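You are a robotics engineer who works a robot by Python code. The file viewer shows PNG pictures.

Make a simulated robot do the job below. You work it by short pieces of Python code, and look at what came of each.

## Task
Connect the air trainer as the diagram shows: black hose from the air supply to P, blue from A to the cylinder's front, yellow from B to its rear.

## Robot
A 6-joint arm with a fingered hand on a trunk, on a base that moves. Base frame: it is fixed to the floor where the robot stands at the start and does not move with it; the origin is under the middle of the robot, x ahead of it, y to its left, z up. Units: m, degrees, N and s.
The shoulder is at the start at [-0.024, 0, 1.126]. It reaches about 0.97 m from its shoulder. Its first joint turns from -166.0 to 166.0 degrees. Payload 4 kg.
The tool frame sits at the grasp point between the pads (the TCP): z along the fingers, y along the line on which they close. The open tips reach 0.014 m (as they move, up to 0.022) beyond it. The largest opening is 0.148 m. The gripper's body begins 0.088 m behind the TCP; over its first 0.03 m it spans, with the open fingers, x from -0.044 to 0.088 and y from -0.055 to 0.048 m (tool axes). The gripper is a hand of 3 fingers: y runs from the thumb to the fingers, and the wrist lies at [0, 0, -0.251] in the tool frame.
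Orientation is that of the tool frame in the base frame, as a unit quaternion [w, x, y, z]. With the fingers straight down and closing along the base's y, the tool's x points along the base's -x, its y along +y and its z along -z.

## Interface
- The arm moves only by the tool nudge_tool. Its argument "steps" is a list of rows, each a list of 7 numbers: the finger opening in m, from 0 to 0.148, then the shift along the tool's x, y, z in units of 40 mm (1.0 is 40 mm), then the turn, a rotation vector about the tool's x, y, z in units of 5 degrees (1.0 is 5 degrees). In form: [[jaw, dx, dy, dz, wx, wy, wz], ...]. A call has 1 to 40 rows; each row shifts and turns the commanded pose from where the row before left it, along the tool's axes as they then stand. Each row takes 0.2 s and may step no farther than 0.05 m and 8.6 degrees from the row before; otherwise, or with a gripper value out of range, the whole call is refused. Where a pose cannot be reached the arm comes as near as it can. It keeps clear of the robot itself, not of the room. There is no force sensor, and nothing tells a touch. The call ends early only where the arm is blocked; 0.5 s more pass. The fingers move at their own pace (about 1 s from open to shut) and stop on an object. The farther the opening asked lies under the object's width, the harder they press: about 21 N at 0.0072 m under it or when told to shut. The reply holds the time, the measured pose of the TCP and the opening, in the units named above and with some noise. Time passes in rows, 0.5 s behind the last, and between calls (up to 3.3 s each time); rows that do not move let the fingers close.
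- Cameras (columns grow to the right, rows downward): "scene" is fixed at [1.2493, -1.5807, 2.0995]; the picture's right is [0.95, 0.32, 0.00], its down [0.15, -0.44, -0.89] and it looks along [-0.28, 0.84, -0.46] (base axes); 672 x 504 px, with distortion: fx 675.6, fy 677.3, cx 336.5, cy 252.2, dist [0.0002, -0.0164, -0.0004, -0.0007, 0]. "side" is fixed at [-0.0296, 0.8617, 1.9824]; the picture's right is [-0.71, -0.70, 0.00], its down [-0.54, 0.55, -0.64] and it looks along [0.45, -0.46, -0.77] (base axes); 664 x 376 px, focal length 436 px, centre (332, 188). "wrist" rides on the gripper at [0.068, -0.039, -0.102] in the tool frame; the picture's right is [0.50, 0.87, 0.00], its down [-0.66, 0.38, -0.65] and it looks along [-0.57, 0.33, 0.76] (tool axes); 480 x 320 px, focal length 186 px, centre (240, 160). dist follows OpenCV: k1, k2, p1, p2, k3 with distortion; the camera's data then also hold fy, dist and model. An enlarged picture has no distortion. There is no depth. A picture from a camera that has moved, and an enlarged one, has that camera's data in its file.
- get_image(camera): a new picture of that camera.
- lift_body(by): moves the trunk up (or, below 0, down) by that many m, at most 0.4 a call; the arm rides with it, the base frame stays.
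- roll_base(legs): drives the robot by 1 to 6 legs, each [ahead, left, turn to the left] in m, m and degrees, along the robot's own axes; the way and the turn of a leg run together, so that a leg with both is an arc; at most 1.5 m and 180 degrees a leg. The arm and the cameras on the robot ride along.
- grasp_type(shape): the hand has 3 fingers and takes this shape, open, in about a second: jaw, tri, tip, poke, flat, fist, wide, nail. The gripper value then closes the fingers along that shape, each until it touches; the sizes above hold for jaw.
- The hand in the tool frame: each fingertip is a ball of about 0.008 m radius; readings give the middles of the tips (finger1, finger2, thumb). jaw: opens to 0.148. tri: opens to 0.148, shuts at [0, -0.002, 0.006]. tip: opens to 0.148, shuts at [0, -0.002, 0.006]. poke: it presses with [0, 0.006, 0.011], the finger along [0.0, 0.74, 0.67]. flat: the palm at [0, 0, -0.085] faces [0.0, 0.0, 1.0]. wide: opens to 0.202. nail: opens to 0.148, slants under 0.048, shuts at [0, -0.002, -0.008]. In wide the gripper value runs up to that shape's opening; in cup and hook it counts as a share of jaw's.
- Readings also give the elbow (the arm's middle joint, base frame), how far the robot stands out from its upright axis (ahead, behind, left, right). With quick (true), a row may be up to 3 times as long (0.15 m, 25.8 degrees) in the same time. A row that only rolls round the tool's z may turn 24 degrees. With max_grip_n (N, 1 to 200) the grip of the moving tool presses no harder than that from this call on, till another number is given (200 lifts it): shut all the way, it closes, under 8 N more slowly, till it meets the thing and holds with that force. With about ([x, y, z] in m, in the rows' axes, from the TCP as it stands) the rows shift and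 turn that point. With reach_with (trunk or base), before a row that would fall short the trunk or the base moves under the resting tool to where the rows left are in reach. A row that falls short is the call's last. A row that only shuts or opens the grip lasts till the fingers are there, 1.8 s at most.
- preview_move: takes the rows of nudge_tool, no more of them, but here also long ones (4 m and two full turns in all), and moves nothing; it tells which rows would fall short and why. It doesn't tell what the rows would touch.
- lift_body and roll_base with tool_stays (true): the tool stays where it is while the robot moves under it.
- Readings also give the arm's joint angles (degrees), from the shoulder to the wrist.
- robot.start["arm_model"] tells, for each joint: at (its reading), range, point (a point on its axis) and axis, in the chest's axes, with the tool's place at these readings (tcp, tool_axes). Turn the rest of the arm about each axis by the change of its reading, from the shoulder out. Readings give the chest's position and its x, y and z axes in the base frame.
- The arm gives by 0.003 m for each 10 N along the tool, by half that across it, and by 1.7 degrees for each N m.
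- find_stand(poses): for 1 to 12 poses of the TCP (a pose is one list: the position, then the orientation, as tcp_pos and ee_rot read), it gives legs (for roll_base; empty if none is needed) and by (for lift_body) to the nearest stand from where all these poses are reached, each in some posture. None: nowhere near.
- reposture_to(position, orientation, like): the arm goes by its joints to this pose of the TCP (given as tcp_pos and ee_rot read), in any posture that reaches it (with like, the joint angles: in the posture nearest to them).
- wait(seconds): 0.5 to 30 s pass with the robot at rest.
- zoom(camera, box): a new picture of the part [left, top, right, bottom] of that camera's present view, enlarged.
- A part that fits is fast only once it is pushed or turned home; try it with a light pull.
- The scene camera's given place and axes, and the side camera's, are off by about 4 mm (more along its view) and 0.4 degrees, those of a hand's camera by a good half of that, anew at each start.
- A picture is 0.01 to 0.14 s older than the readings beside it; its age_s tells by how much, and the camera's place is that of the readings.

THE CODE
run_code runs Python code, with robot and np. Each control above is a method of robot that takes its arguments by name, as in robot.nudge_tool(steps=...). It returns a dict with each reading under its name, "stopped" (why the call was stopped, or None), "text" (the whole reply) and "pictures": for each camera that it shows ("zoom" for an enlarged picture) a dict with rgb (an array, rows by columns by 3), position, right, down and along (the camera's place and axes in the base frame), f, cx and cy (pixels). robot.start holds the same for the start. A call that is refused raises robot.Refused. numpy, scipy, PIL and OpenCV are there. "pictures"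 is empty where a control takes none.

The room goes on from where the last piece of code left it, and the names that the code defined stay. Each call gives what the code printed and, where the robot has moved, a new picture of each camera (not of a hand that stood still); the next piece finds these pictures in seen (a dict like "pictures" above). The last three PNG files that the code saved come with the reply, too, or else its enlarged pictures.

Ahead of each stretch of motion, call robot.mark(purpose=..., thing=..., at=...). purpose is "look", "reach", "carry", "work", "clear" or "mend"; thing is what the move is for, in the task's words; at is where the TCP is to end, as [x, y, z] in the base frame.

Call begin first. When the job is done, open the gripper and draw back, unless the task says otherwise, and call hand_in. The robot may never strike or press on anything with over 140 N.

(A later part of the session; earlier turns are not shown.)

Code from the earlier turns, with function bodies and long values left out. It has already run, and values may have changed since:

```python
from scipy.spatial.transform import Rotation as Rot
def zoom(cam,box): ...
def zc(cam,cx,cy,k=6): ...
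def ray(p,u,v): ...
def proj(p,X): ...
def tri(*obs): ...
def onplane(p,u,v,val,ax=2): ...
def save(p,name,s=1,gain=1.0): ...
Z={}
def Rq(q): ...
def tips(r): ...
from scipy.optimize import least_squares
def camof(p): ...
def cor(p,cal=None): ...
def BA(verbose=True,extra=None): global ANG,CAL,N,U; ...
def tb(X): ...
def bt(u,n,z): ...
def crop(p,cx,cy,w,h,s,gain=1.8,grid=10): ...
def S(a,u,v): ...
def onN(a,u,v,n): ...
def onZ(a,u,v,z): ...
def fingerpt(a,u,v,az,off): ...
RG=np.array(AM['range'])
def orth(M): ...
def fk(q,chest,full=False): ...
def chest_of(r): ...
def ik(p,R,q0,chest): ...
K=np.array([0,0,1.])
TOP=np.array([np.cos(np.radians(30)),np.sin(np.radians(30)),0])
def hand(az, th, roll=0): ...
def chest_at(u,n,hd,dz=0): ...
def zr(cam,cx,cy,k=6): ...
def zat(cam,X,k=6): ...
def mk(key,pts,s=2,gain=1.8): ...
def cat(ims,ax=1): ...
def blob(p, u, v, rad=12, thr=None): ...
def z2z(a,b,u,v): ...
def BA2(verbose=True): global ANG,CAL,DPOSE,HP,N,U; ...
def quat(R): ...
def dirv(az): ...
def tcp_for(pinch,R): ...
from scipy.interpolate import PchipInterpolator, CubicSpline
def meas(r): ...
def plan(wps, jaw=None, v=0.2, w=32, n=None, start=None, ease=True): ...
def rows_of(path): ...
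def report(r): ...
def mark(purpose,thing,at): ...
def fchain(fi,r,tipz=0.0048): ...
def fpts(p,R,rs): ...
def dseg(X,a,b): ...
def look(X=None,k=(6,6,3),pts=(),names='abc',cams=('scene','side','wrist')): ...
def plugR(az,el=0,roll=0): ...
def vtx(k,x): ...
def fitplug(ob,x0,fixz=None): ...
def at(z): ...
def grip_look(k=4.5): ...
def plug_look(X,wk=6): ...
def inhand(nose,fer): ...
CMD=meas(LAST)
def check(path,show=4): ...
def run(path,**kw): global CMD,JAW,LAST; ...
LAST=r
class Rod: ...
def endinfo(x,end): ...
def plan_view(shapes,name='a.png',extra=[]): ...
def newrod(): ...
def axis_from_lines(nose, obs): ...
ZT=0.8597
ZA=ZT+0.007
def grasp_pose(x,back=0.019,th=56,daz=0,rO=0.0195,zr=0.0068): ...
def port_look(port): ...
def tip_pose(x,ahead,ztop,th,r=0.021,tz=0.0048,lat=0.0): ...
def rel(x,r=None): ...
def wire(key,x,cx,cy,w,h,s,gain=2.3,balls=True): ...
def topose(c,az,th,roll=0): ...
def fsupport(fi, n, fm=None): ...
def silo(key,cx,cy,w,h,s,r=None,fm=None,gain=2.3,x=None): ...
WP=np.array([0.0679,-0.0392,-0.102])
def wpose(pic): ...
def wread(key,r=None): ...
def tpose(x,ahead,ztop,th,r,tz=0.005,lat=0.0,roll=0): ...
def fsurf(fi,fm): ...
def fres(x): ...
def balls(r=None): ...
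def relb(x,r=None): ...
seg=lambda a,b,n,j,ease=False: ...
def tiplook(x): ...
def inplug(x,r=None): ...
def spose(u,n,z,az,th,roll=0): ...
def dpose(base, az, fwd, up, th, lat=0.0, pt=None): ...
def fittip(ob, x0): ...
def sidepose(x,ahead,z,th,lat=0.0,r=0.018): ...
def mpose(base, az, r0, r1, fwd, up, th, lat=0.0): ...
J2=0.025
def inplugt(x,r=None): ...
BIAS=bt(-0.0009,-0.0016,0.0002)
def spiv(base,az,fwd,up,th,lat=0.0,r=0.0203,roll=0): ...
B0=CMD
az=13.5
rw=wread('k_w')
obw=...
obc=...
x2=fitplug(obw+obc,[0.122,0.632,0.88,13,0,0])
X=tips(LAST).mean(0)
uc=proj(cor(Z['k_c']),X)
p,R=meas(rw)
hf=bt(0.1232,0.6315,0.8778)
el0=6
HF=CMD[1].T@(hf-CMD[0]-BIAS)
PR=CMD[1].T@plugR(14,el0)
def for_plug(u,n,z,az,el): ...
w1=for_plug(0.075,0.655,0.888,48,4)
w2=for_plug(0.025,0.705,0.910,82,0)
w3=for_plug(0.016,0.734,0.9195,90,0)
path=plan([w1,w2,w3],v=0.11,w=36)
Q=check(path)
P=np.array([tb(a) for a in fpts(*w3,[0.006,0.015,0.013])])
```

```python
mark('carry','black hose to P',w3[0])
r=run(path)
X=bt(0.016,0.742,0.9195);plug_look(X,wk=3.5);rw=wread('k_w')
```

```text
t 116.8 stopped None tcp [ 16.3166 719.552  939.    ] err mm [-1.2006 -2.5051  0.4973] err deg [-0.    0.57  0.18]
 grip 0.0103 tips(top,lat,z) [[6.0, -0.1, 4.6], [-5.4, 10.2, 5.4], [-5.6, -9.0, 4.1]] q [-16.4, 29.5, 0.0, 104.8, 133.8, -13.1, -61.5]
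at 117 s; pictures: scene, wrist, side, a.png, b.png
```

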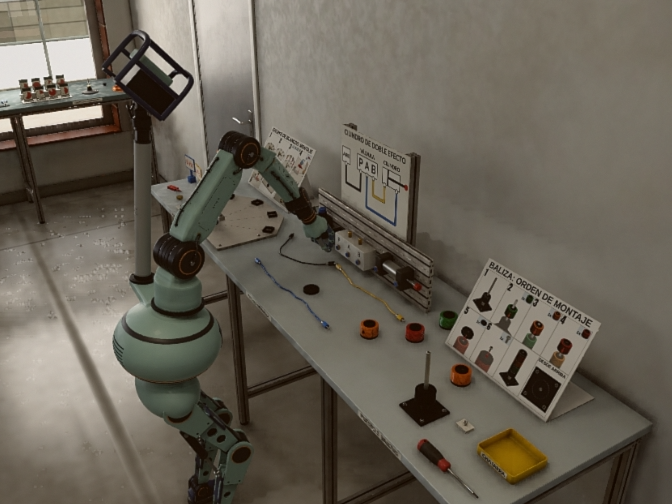

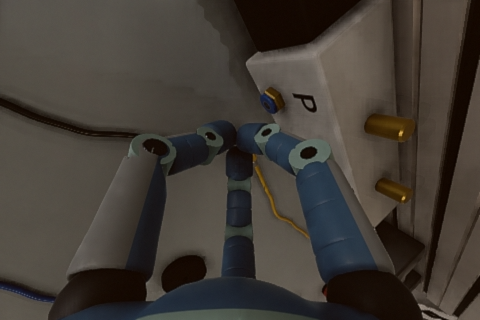

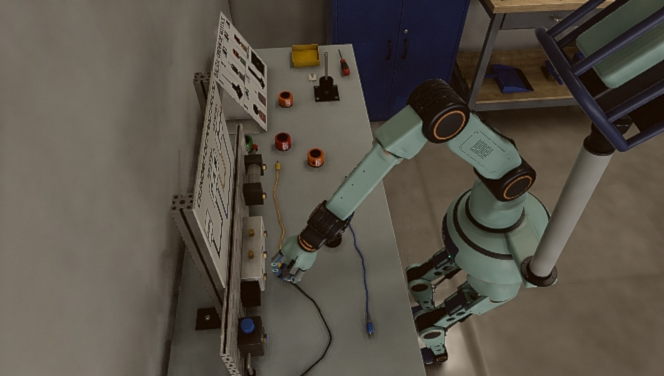

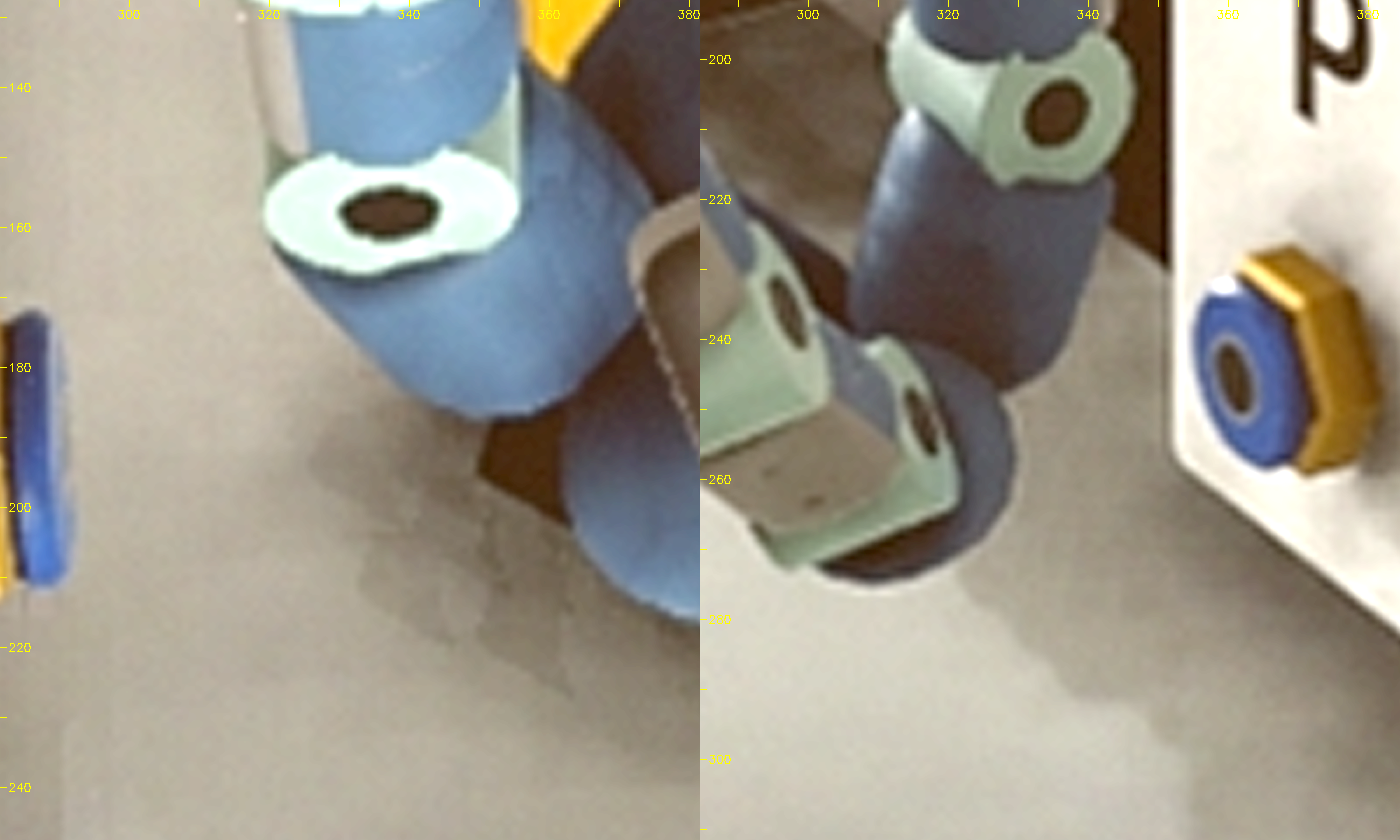

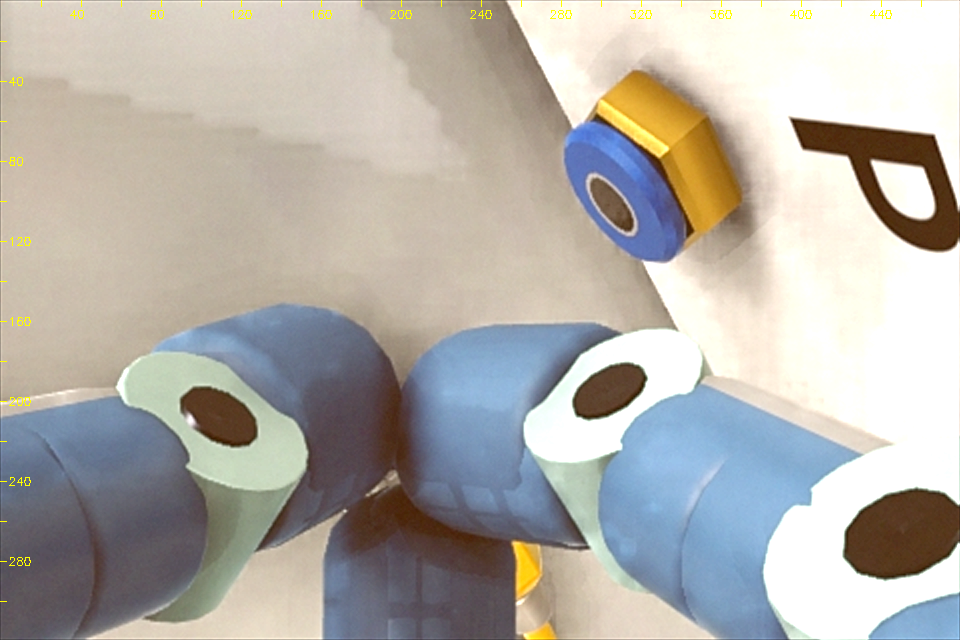

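```python
Z['scene']=seen['scene'];Z['side']=seen['side']
X=onplane(cor(Z['scene']),331,263,ZA);print(tb(X))
plug_look(X,wk=3)
Z['o_c']=zat('scene',bt(-0.08,0.66,0.87),3.5);save(mk(Z['o_c'],[],2),'c.png')
```

```text
[0.0273 0.7289 0.8667]
at 117 s; pictures: a.png, b.png, c.png
```

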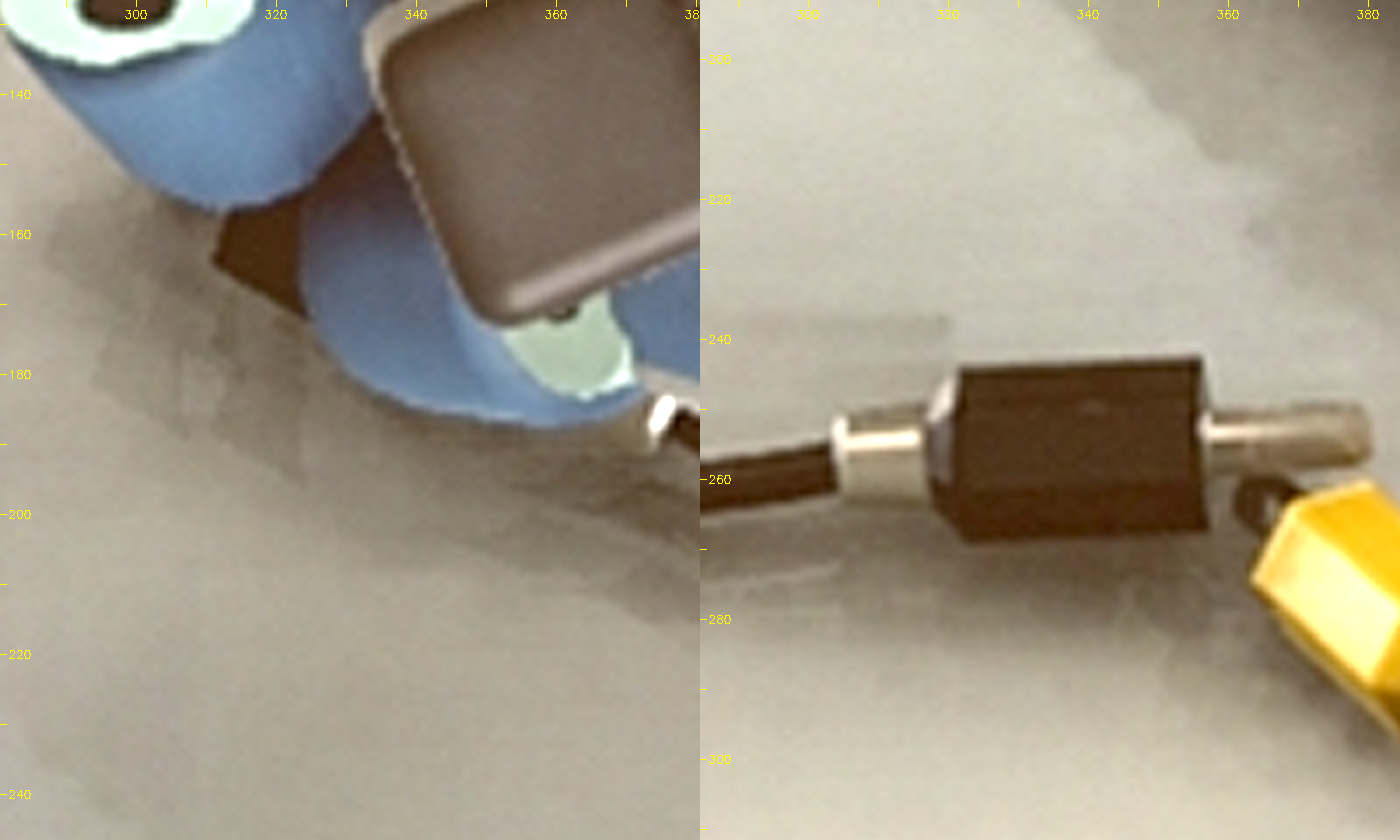

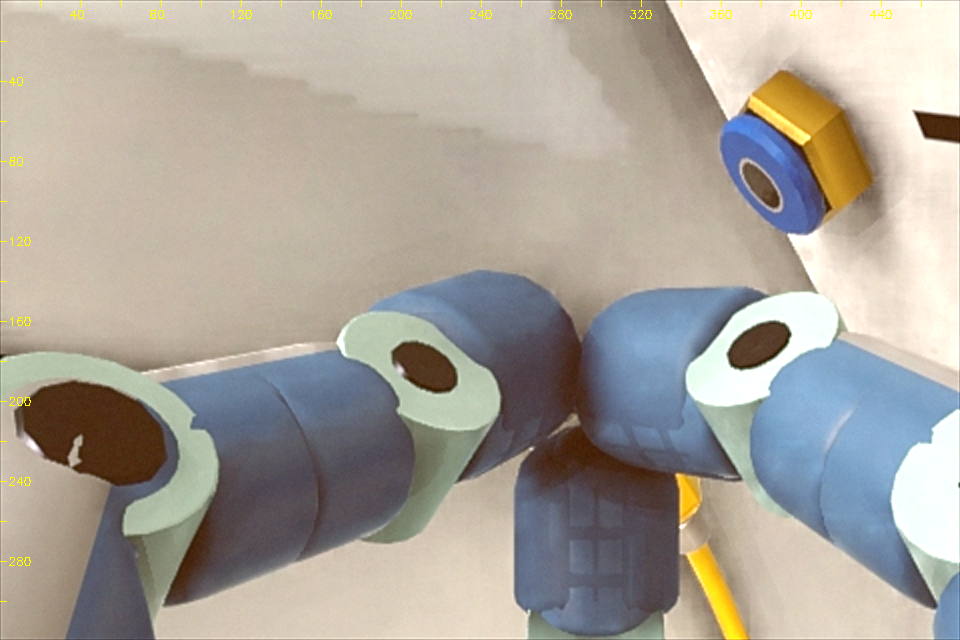

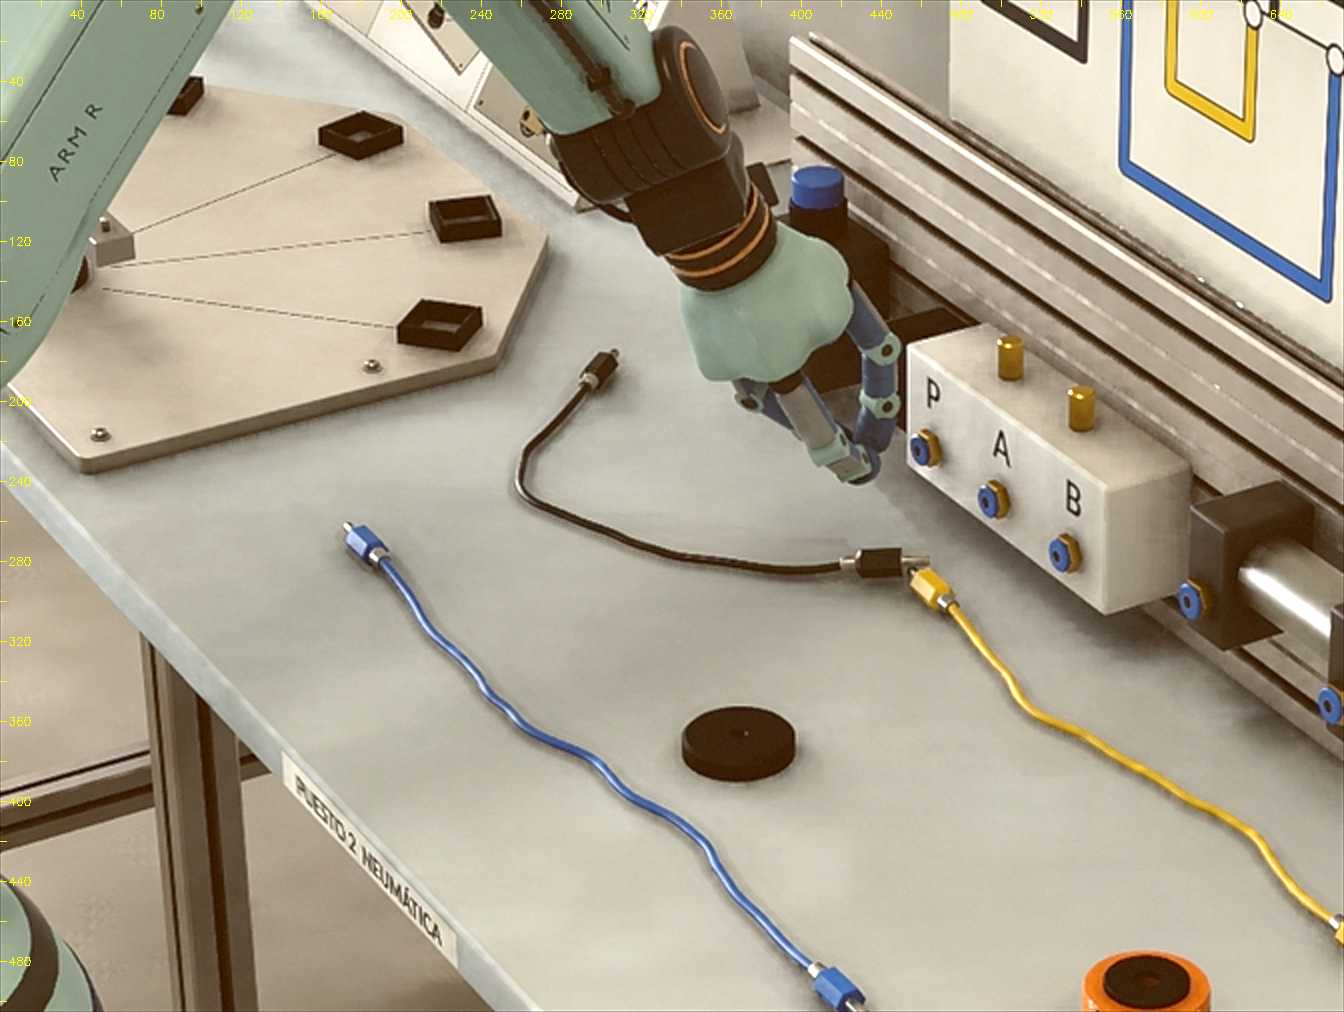

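```python
X=onplane(cor(Z['o_c']),301,185,ZA);print(tb(X),proj(cor(Z['side']),X))
Z['k_c']=zat('scene',X);Z['k_s']=zat('side',X)
us=proj(cor(Z['k_s']),X);uc=proj(cor(Z['k_c']),X);print(us,uc)
save(cat([crop(Z['k_s'],int(us[0]),min(int(us[1]),316),110,120,7,gain=2.6),crop(Z['k_c'],int(uc[0]),int(uc[1]),80,80,10,gain=3.2)]),'a.png')
```

```text
[-0.2557  0.7089  0.8667] [291.3196 384.7206]
[331.8669 428.2012] [335.6234 252.7947]
at 117 s; pictures: a.png
```

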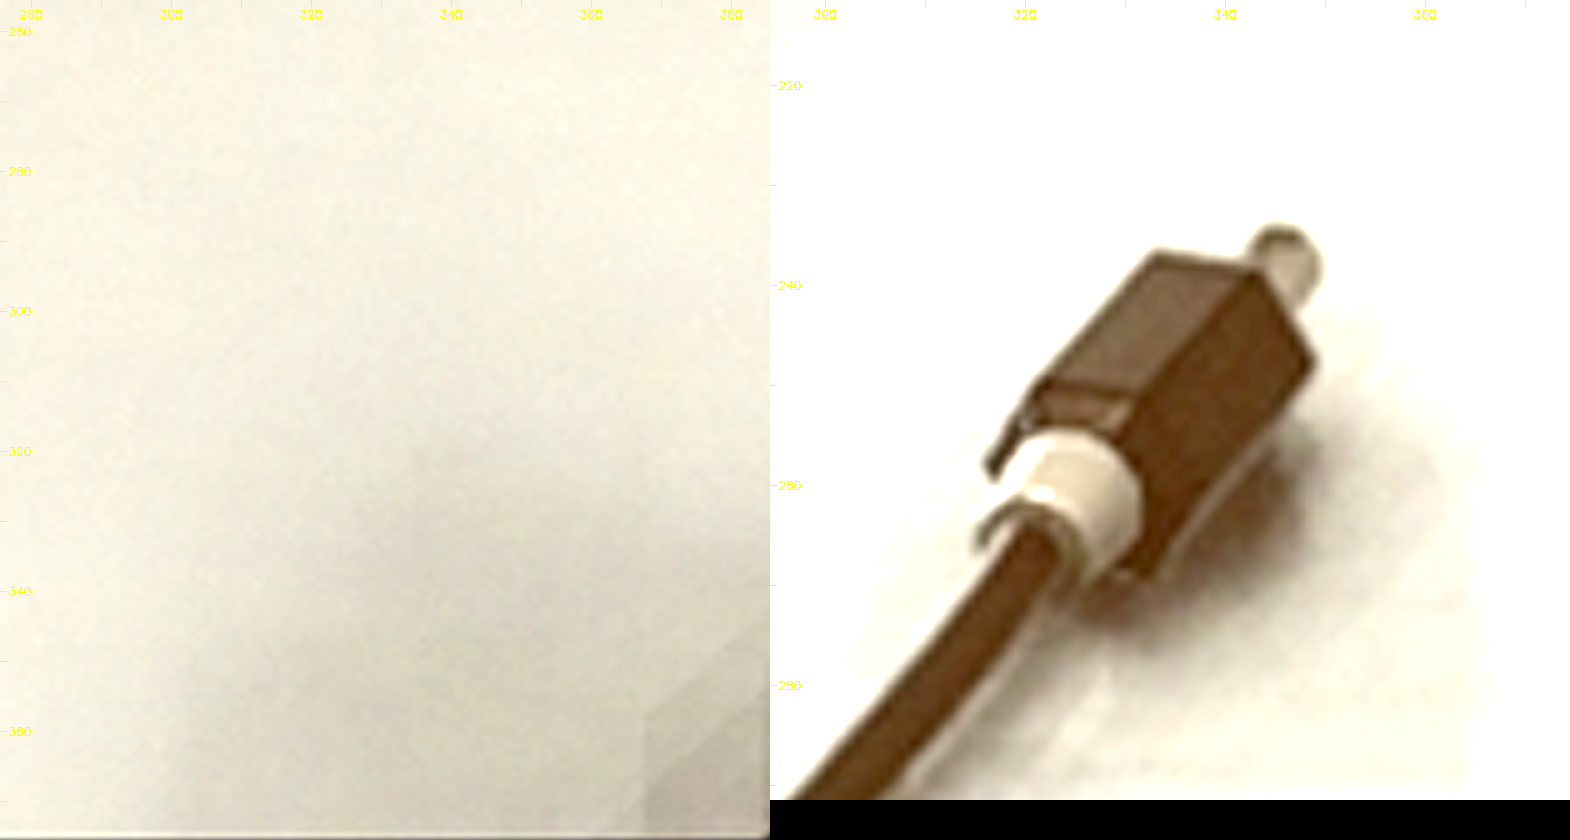

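```python
obc=[('k_c',vtx(1,0),333,236.7),('k_c',vtx(2,0),343.5,238.3),('k_c',vtx(3,0),349,247.3),('k_c',vtx(1,-0.022),321,249.5),('k_c',vtx(2,-0.022),331.5,251),('k_c',vtx(0,-0.022),316,258),('k_c',vtx(4,-0.022),332.7,269.3),('k_c',np.array([0.012,0,0]),345.3,238.2),('k_c',np.array([-0.033,0,0]),320.5,266)]
xk=fitplug(obc,[-0.26,0.715,ZA,125,0,0],ZA)
ch=chest_of(LAST);print('chest',tb(ch[0]))
sh=tb(np.array(robot.start['arm_model']['point'][0])) if False else None
for th_,az_ in [(2.5,xk[3]),(20,xk[3]),(35,xk[3]),(50,xk[3]),(60,xk[3])]:
    for q0 in ([10,40,0,90,0,35,80],[10,40,0,110,0,-15,80]):
        q,e=ik(bt(xk[0],xk[1],0.872)-dirv(xk[3])*0.04,hand(az_,th_),q0,ch);print(th_,q.round(0),round(e,4),end=' | ')
    print()
for th_ in (60,75,90):
    q,e=ik(bt(-0.1545,0.69,0.9195),hand(90,th_),[0,40,0,110,50,-60,40],ch);print('AIR',th_,q.round(0),round(e,4))
print(RG)
```

```text
fit [ -0.2639   0.7156   0.8667 130.3592  -0.0335  -0.7943] rms 0.32
chest [0.1526 0.0832 1.1294]
2.5 [-35.  59.   0.  51.  -5.  61.  56.] 0.0 | 2.5 [-35.  59.   0.  51.  -5.  61.  56.] 0.0 | 
20 [-34.  48.   0.  78.  -3.  28.  55.] 0.0 | 20 [-34.  48.   0.  78.  -3.  28.  55.] 0.0 | 
35 [-33.  44.   0.  93.  32.   2.  19.] 0.0 | 35 [-33.  44.   0.  93.  32.   2.  19.] 0.0 | 
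50 [-32.  45.   0. 102. -11. -24.  61.] 0.0 | 50 [-32.  45.   0. 102. -11. -24.  61.] 0.0 | 
60 [-31.  48.   0. 106. -10. -40.  59.] 0.0 | 60 [-31.  48.   0. 106. -10. -40.  59.] 0.0 | 
AIR 60 [-40.  42.   0. 109.  54. -48.  35.] 0.0
AIR 75 [-42.  50.   0. 110.  45. -68.  45.] 0.0
AIR 90 [-42.  59.   0. 106.  41. -86.  50.] 0.0
[[-164.  164.]
 [ -84.  118.]
 [   0.    0.]
 [   2.  147.]
 [-164.  164.]
 [-115.  115.]
 [-172.  172.]]
at 117 s; pictures: none, as the robot has not moved
```

```python
xk[2]=ZA;xk[4:]=0
RW=0.0505;JW=0.085
pre=tpose(xk,0.0060,0.0300,2.5,RW,0.006)
qe,e=ik(pre[0],pre[1],[-35,59,0,51,-5,61,56],ch);print(qe.round(1),e)
q0,e=ik(CMD[0],CMD[1],LAST['joint angles'],ch);print(q0.round(1))
def jpath(q0,qe,tcp_way,n,prof):
    # wrist joints follow prof(s)->(j5,j6,j7); the arm joints are solved so that the TCP follows tcp_way(s)
    vel=np.ones(n);vel[[0,-1]]=0.3;vel[[1,-2]]=0.7;S_=np.cumsum(vel)/vel.sum();out=[];q=np.array(q0,float);Q=[]
    for s in S_:
        q[4:]=prof(s);P=tcp_way(s)
        def f(x):
            qq=q.copy();qq[[0,1,3]]=x;return fk(qq,ch)[0]-P
        q[[0,1,3]]=least_squares(f,q[[0,1,3]]).x;out.append(fk(q,ch));Q.append(q.copy())
    return out,np.array(Q)
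def way(pts,ts):
    f=PchipInterpolator(ts,np.array(pts));return lambda s:bt(*f(min(s,1.0)))
a=tb(CMD[0]);b=tb(pre[0])
tw=way([a,[-0.03,0.675,0.955],[-0.15,0.665,0.96],[b[0]+0.008,b[1]-0.004,0.925],b],[0,0.22,0.55,0.82,1])
f5=PchipInterpolator([0,0.25,0.85,1],[q0[4],q0[4]-6,qe[4]+3,qe[4]]);f6=PchipInterpolator([0,0.22,0.85,1],[q0[5],12,qe[5]-8,qe[5]]);f7=PchipInterpolator([0,0.25,0.85,1],[q0[6],q0[6]+4,qe[6]-3,qe[6]])
poses,Q=jpath(q0,qe,tw,18,lambda s:np.array([f5(min(s,1)),f6(min(s,1)),f7(min(s,1))]))
pp=[CMD]+poses
for (p0_,R0_),(p,R),q in zip(pp,poses,Q):
    P=np.array([tb(x) for x in fpts(p,R,[0.05]*3)])
    print(tb(p).round(3),q.round(0),'step',round(np.linalg.norm(p-p0_),3),np.degrees(Rot.from_matrix(R0_.T@R).magnitude()).round(1),'max n',P[:,1].max().round(3),'min z',(P[:,2].min()-ZT).round(3))
js=np.minimum(1,np.maximum(0,(np.arange(18)-2)/9))*JW
path=[(p,R,float(j)) for (p,R),j in zip(poses,js)]
print(robot.preview_move(steps=rows_of(path))['text'])
print([onZ('o_c',*uv,ZT).round(3) for uv in [(247,187),(274,125),(45,237)]])
```

```text
[-35.   56.8   0.   53.   -4.6  61.5  55.8] 1.2868116226066666e-15
[-16.6  29.9   0.  104.  133.5 -13.9 -61.2]
[0.014 0.717 0.94 ] [-16.  29.   0. 106. 133. -11. -61.] step 0.006 1.8 max n 0.766 min z 0.063
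[0.007 0.704 0.945] [-16.  27.   0. 110. 133.  -6. -61.] step 0.015 4.2 max n 0.753 min z 0.064
[-0.007  0.689  0.95 ] [-15.  25.   0. 114. 132.   2. -60.] step 0.021 5.9 max n 0.736 min z 0.065
[-0.022  0.678  0.954] [-14.  24.   0. 117. 130.   9. -59.] step 0.019 5.5 max n 0.724 min z 0.066
[-0.039  0.673  0.956] [-14.  24.   0. 118. 128.  15. -57.] step 0.018 4.9 max n 0.719 min z 0.065
[-0.06   0.67   0.957] [-14.  25.   0. 118. 122.  20. -53.] step 0.022 5.3 max n 0.716 min z 0.064
[-0.084  0.668  0.958] [-14.  27.   0. 116. 111.  24. -43.] step 0.024 6.2 max n 0.715 min z 0.063
[-0.109  0.666  0.959] [-14.  29.   0. 111.  95.  29. -31.] step 0.025 7.2 max n 0.715 min z 0.062
[-0.133  0.665  0.96 ] [-15.  31.   0. 104.  78.  33. -15.] step 0.024 7.9 max n 0.716 min z 0.063
[-0.154  0.665  0.96 ] [-17.  34.   0.  96.  59.  37.   1.] step 0.021 8.6 max n 0.717 min z 0.066
[-0.176  0.667  0.956] [-21.  37.   0.  87.  40.  41.  17.] step 0.022 9.4 max n 0.718 min z 0.066
[-0.197  0.671  0.947] [-26.  41.   0.  79.  23.  44.  31.] step 0.023 9.5 max n 0.72 min z 0.064
[-0.215  0.676  0.937] [-30.  44.   0.  72.  10.  48.  43.] step 0.021 8.4 max n 0.723 min z 0.061
[-0.225  0.679  0.926] [-33.  48.   0.  66.   1.  51.  51.] step 0.015 6.1 max n 0.725 min z 0.055
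[-0.23   0.681  0.916] [-34.  51.   0.  62.  -2.  55.  54.] step 0.011 3.1 max n 0.727 min z 0.048
[-0.233  0.682  0.905] [-35.  54.   0.  57.  -4.  58.  55.] step 0.012 2.4 max n 0.729 min z 0.038
[-0.234  0.683  0.897] [-35.  56.   0.  54.  -5.  61.  56.] step 0.008 1.5 max n 0.73 min z 0.031
[-0.234  0.683  0.893] [-35.  57.   0.  53.  -5.  62.  56.] step 0.004 0.6 max n 0.731 min z 0.028
every row is in reach
fingertips at the last pose, as now bent (base frame): [[0.255, 0.679, 0.888], [0.265, 0.668, 0.887], [0.246, 0.667, 0.887]]
[array([-0.297,  0.658,  0.86 ]), array([-0.435,  0.765,  0.86 ]), array([-0.302,  0.406,  0.86 ])]
at 117 s; pictures: scene, wrist, side
```

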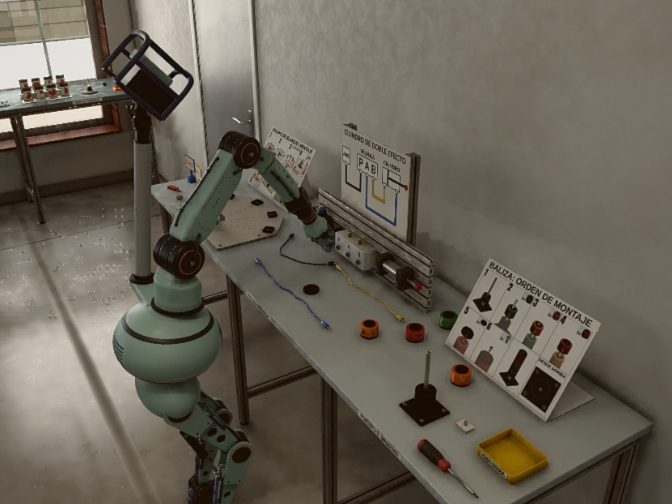

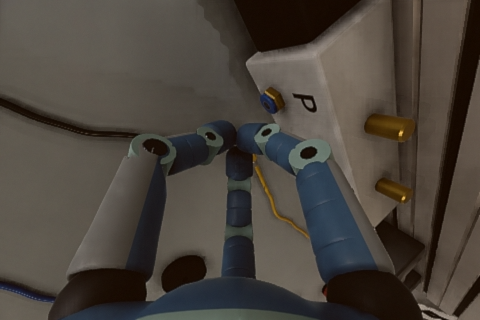

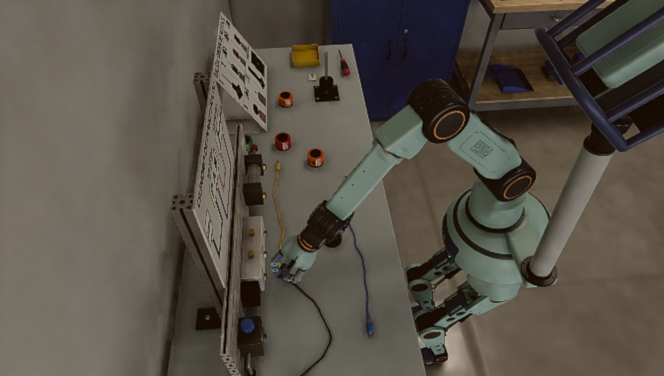

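```python
n=21
poses,Q=jpath(q0,qe,tw,n,lambda s:np.array([f5(min(s,1)),f6(min(s,1)),f7(min(s,1))]))
poses[-1]=pre
pp=[CMD]+poses
print(Q[:5,5].round(1),max(np.degrees(Rot.from_matrix(a[1].T@b[1]).magnitude()) for a,b in zip(pp,poses)))
cam=np.array([tb(p+R@WP) for p,R in poses]);print('camera max n',cam[cam[:,1].argmax()],'min z',cam[:,2].min())
js=np.minimum(1,np.maximum(0,(np.arange(n)-2)/10))*JW
path=[(p,R,float(j)) for (p,R),j in zip(poses,js)]
t_=robot.preview_move(steps=rows_of(path))['text'];print(t_)
assert 'every row is in reach' in t_ and cam[:,1].max()<0.76
mark('reach','black hose plug',pre[0])
r=run(path,max_grip_n=1.5)
X=bt(*xk[:3])-dirv(xk[3])*0.015
plug_look(X,wk=2);rw=wread('k_w');print(tb(rw['tcp_pos']-CMD[0])*1000);rel(xk);rel(xk,rw)
```

```text
[-11.9  -7.   -0.4   5.8  11.1] 8.022146793550023
camera max n [-0.0505  0.6995  1.0493] min z 0.9969044451605759
every row is in reach
fingertips at the last pose, as now bent (base frame): [[0.255, 0.678, 0.888], [0.265, 0.668, 0.887], [0.246, 0.667, 0.887]]
t 121.7 stopped None tcp [-233.9502  680.0003  892.    ] err mm [ 0.1384 -3.0912 -1.2915] err deg [0.12 0.13 0.46]
 grip 0.0839 tips(top,lat,z) [[49.6, 0.0, 5.4], [-24.2, 43.4, 5.6], [-24.9, -43.4, 6.5]] q [-35.1, 56.1, 0.0, 54.6, -4.6, 60.4, 55.6]
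[ 0.5753 -3.5688 -0.0687]
tips rel hex front/table [[3.2, 0.5, 29.2], [-70.1, -43.4, 25.6], [-71.5, 43.3, 24.7]]
tips rel hex front/table [[2.6, 0.5, 30.5], [-70.8, -43.5, 26.8], [-72.1, 43.3, 25.9]]
at 122 s; pictures: scene, wrist, side, a.png, b.png
```

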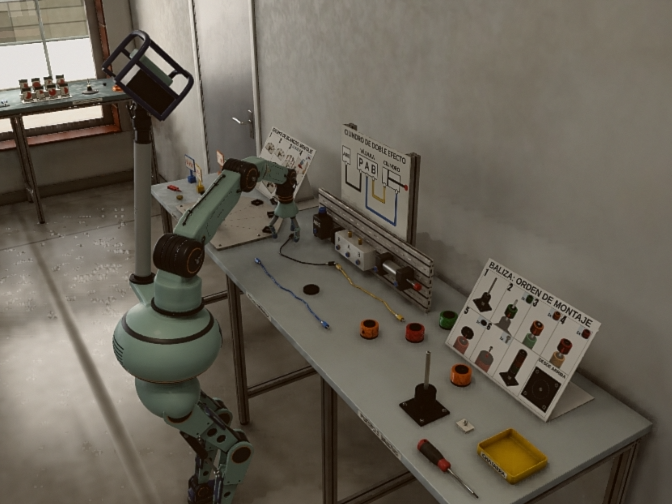

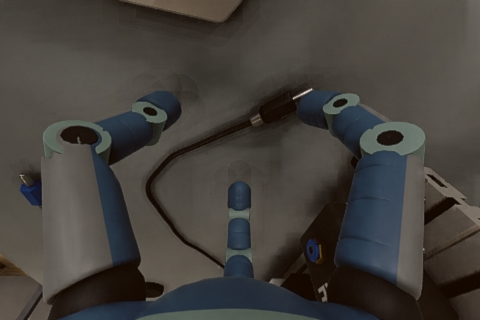

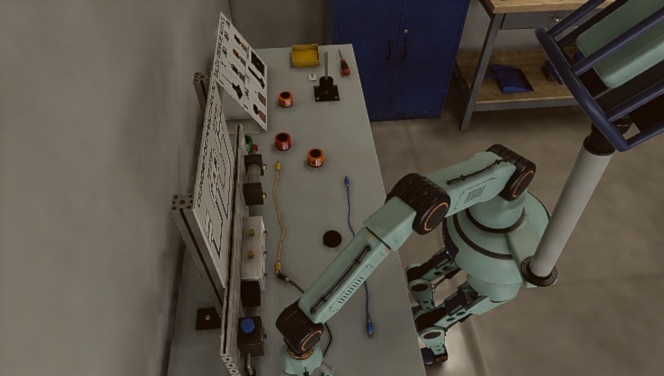

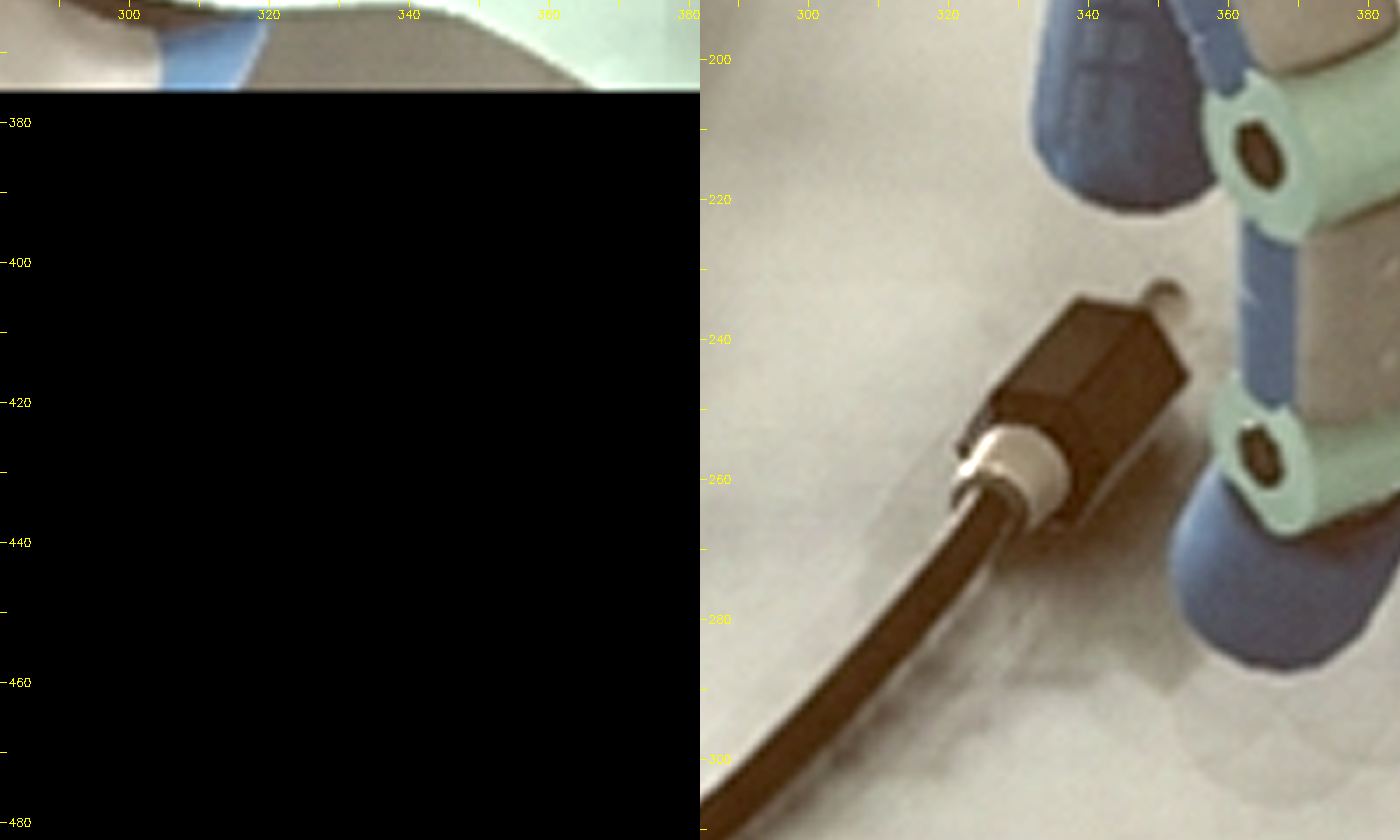

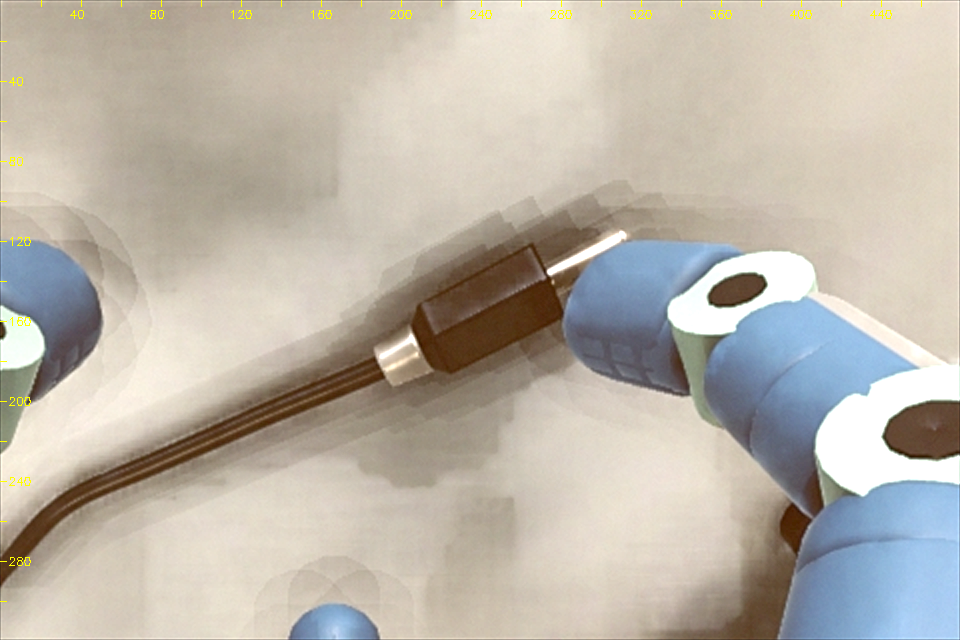

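```python
Z['k_w2']=zat('wrist',bt(*xk[:3])-dirv(xk[3])*0.005,5)
save(silo('k_w2',240,160,480,320,3,r=rw,x=xk,gain=2.8),'a.png')
obw=[('k_w',vtx(0,0),266,122),('k_w',vtx(1,0),275,140),('k_w',vtx(2,0),282,159),('k_w',vtx(0,-0.022),210,152),('k_w',vtx(1,-0.022),216,168),('k_w',vtx(2,-0.022),225,186),('k_w',np.array([-0.033,0,0]),190,183)]
x3=fitplug(obw,xk,ZA);rel(x3,rw)
X=bt(*xk[:3])-dirv(xk[3])*0.015;uc=proj(cor(Z['k_c']),X)
save(silo('k_c',int(uc[0])+10,int(uc[1])-5,110,110,8,r=LAST,x=xk,gain=2.6),'b.png')
for uv in [(150,197),(100,218),(50,238)]: print(((onplane(cor(Z['k_w']),*uv,ZT+0.0027)-bt(x3[0],x3[1],ZT))@plugR(x3[3])*1000).round(1))
```

```text
fit [ -0.2628   0.7141   0.8667 128.7527  -0.1154  -1.9191] rms 0.59
tips rel hex front/table [[4.4, 0.5, 30.5], [-67.7, -45.4, 26.8], [-71.4, 41.3, 25.9]]
[-51.3   0.1   2.7]
[-74.7   1.6   2.7]
[-99.5   3.6   2.7]
at 122 s; pictures: a.png, b.png
```

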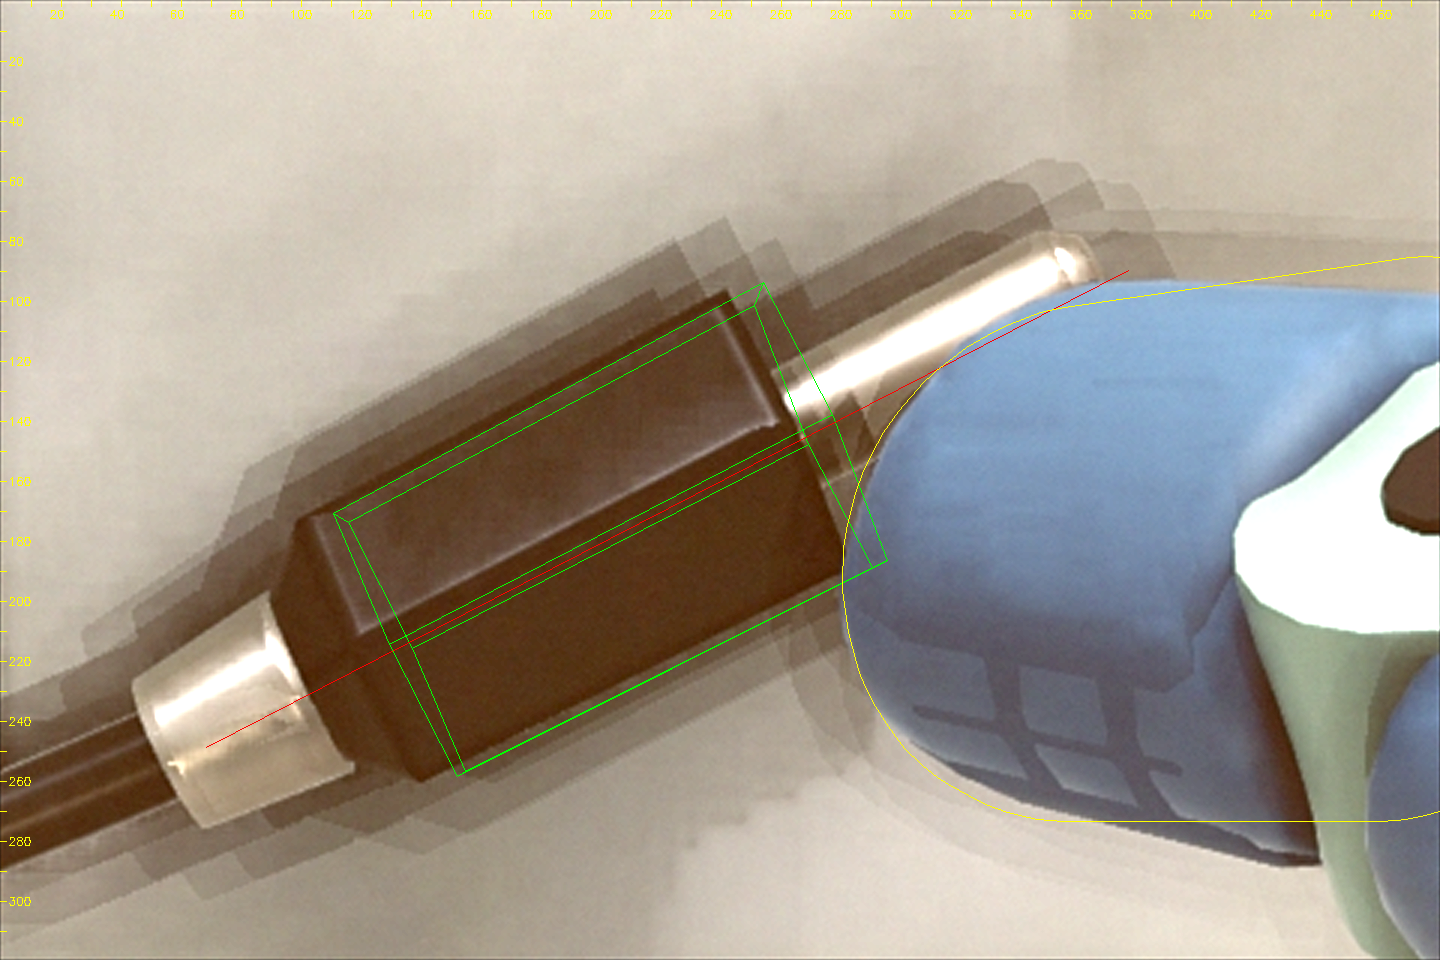

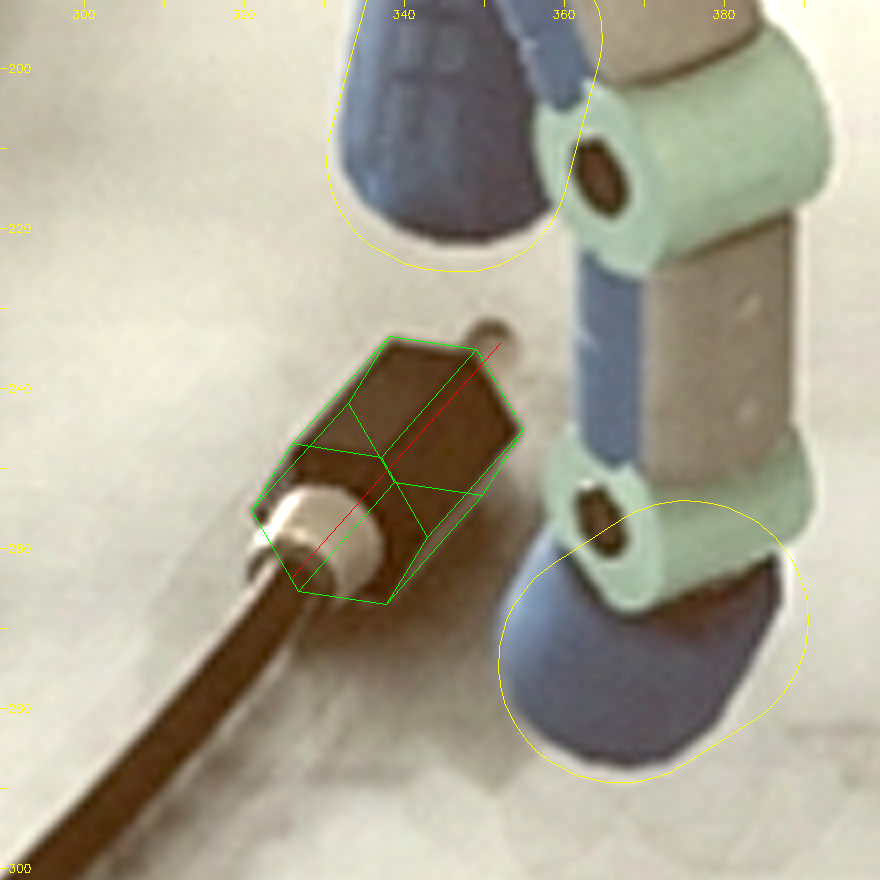

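```python
print(xk)
a=robot.get_image(camera='scene'); b=robot.get_image(camera='wrist'); c=robot.get_image(camera='side')
from PIL import Image
Image.fromarray(a['pictures']['scene']['rgb']).resize((1344,1008)).save('a.png')
Image.fromarray(b['pictures']['wrist']['rgb']).resize((1440,960)).save('b.png')
Image.fromarray(c['pictures']['side']['rgb']).resize((1328,752)).save('c.png')
```

```text
[ -0.2639   0.7156   0.8667 130.3592   0.       0.    ]
at 122 s; pictures: a.png, b.png, c.png
```

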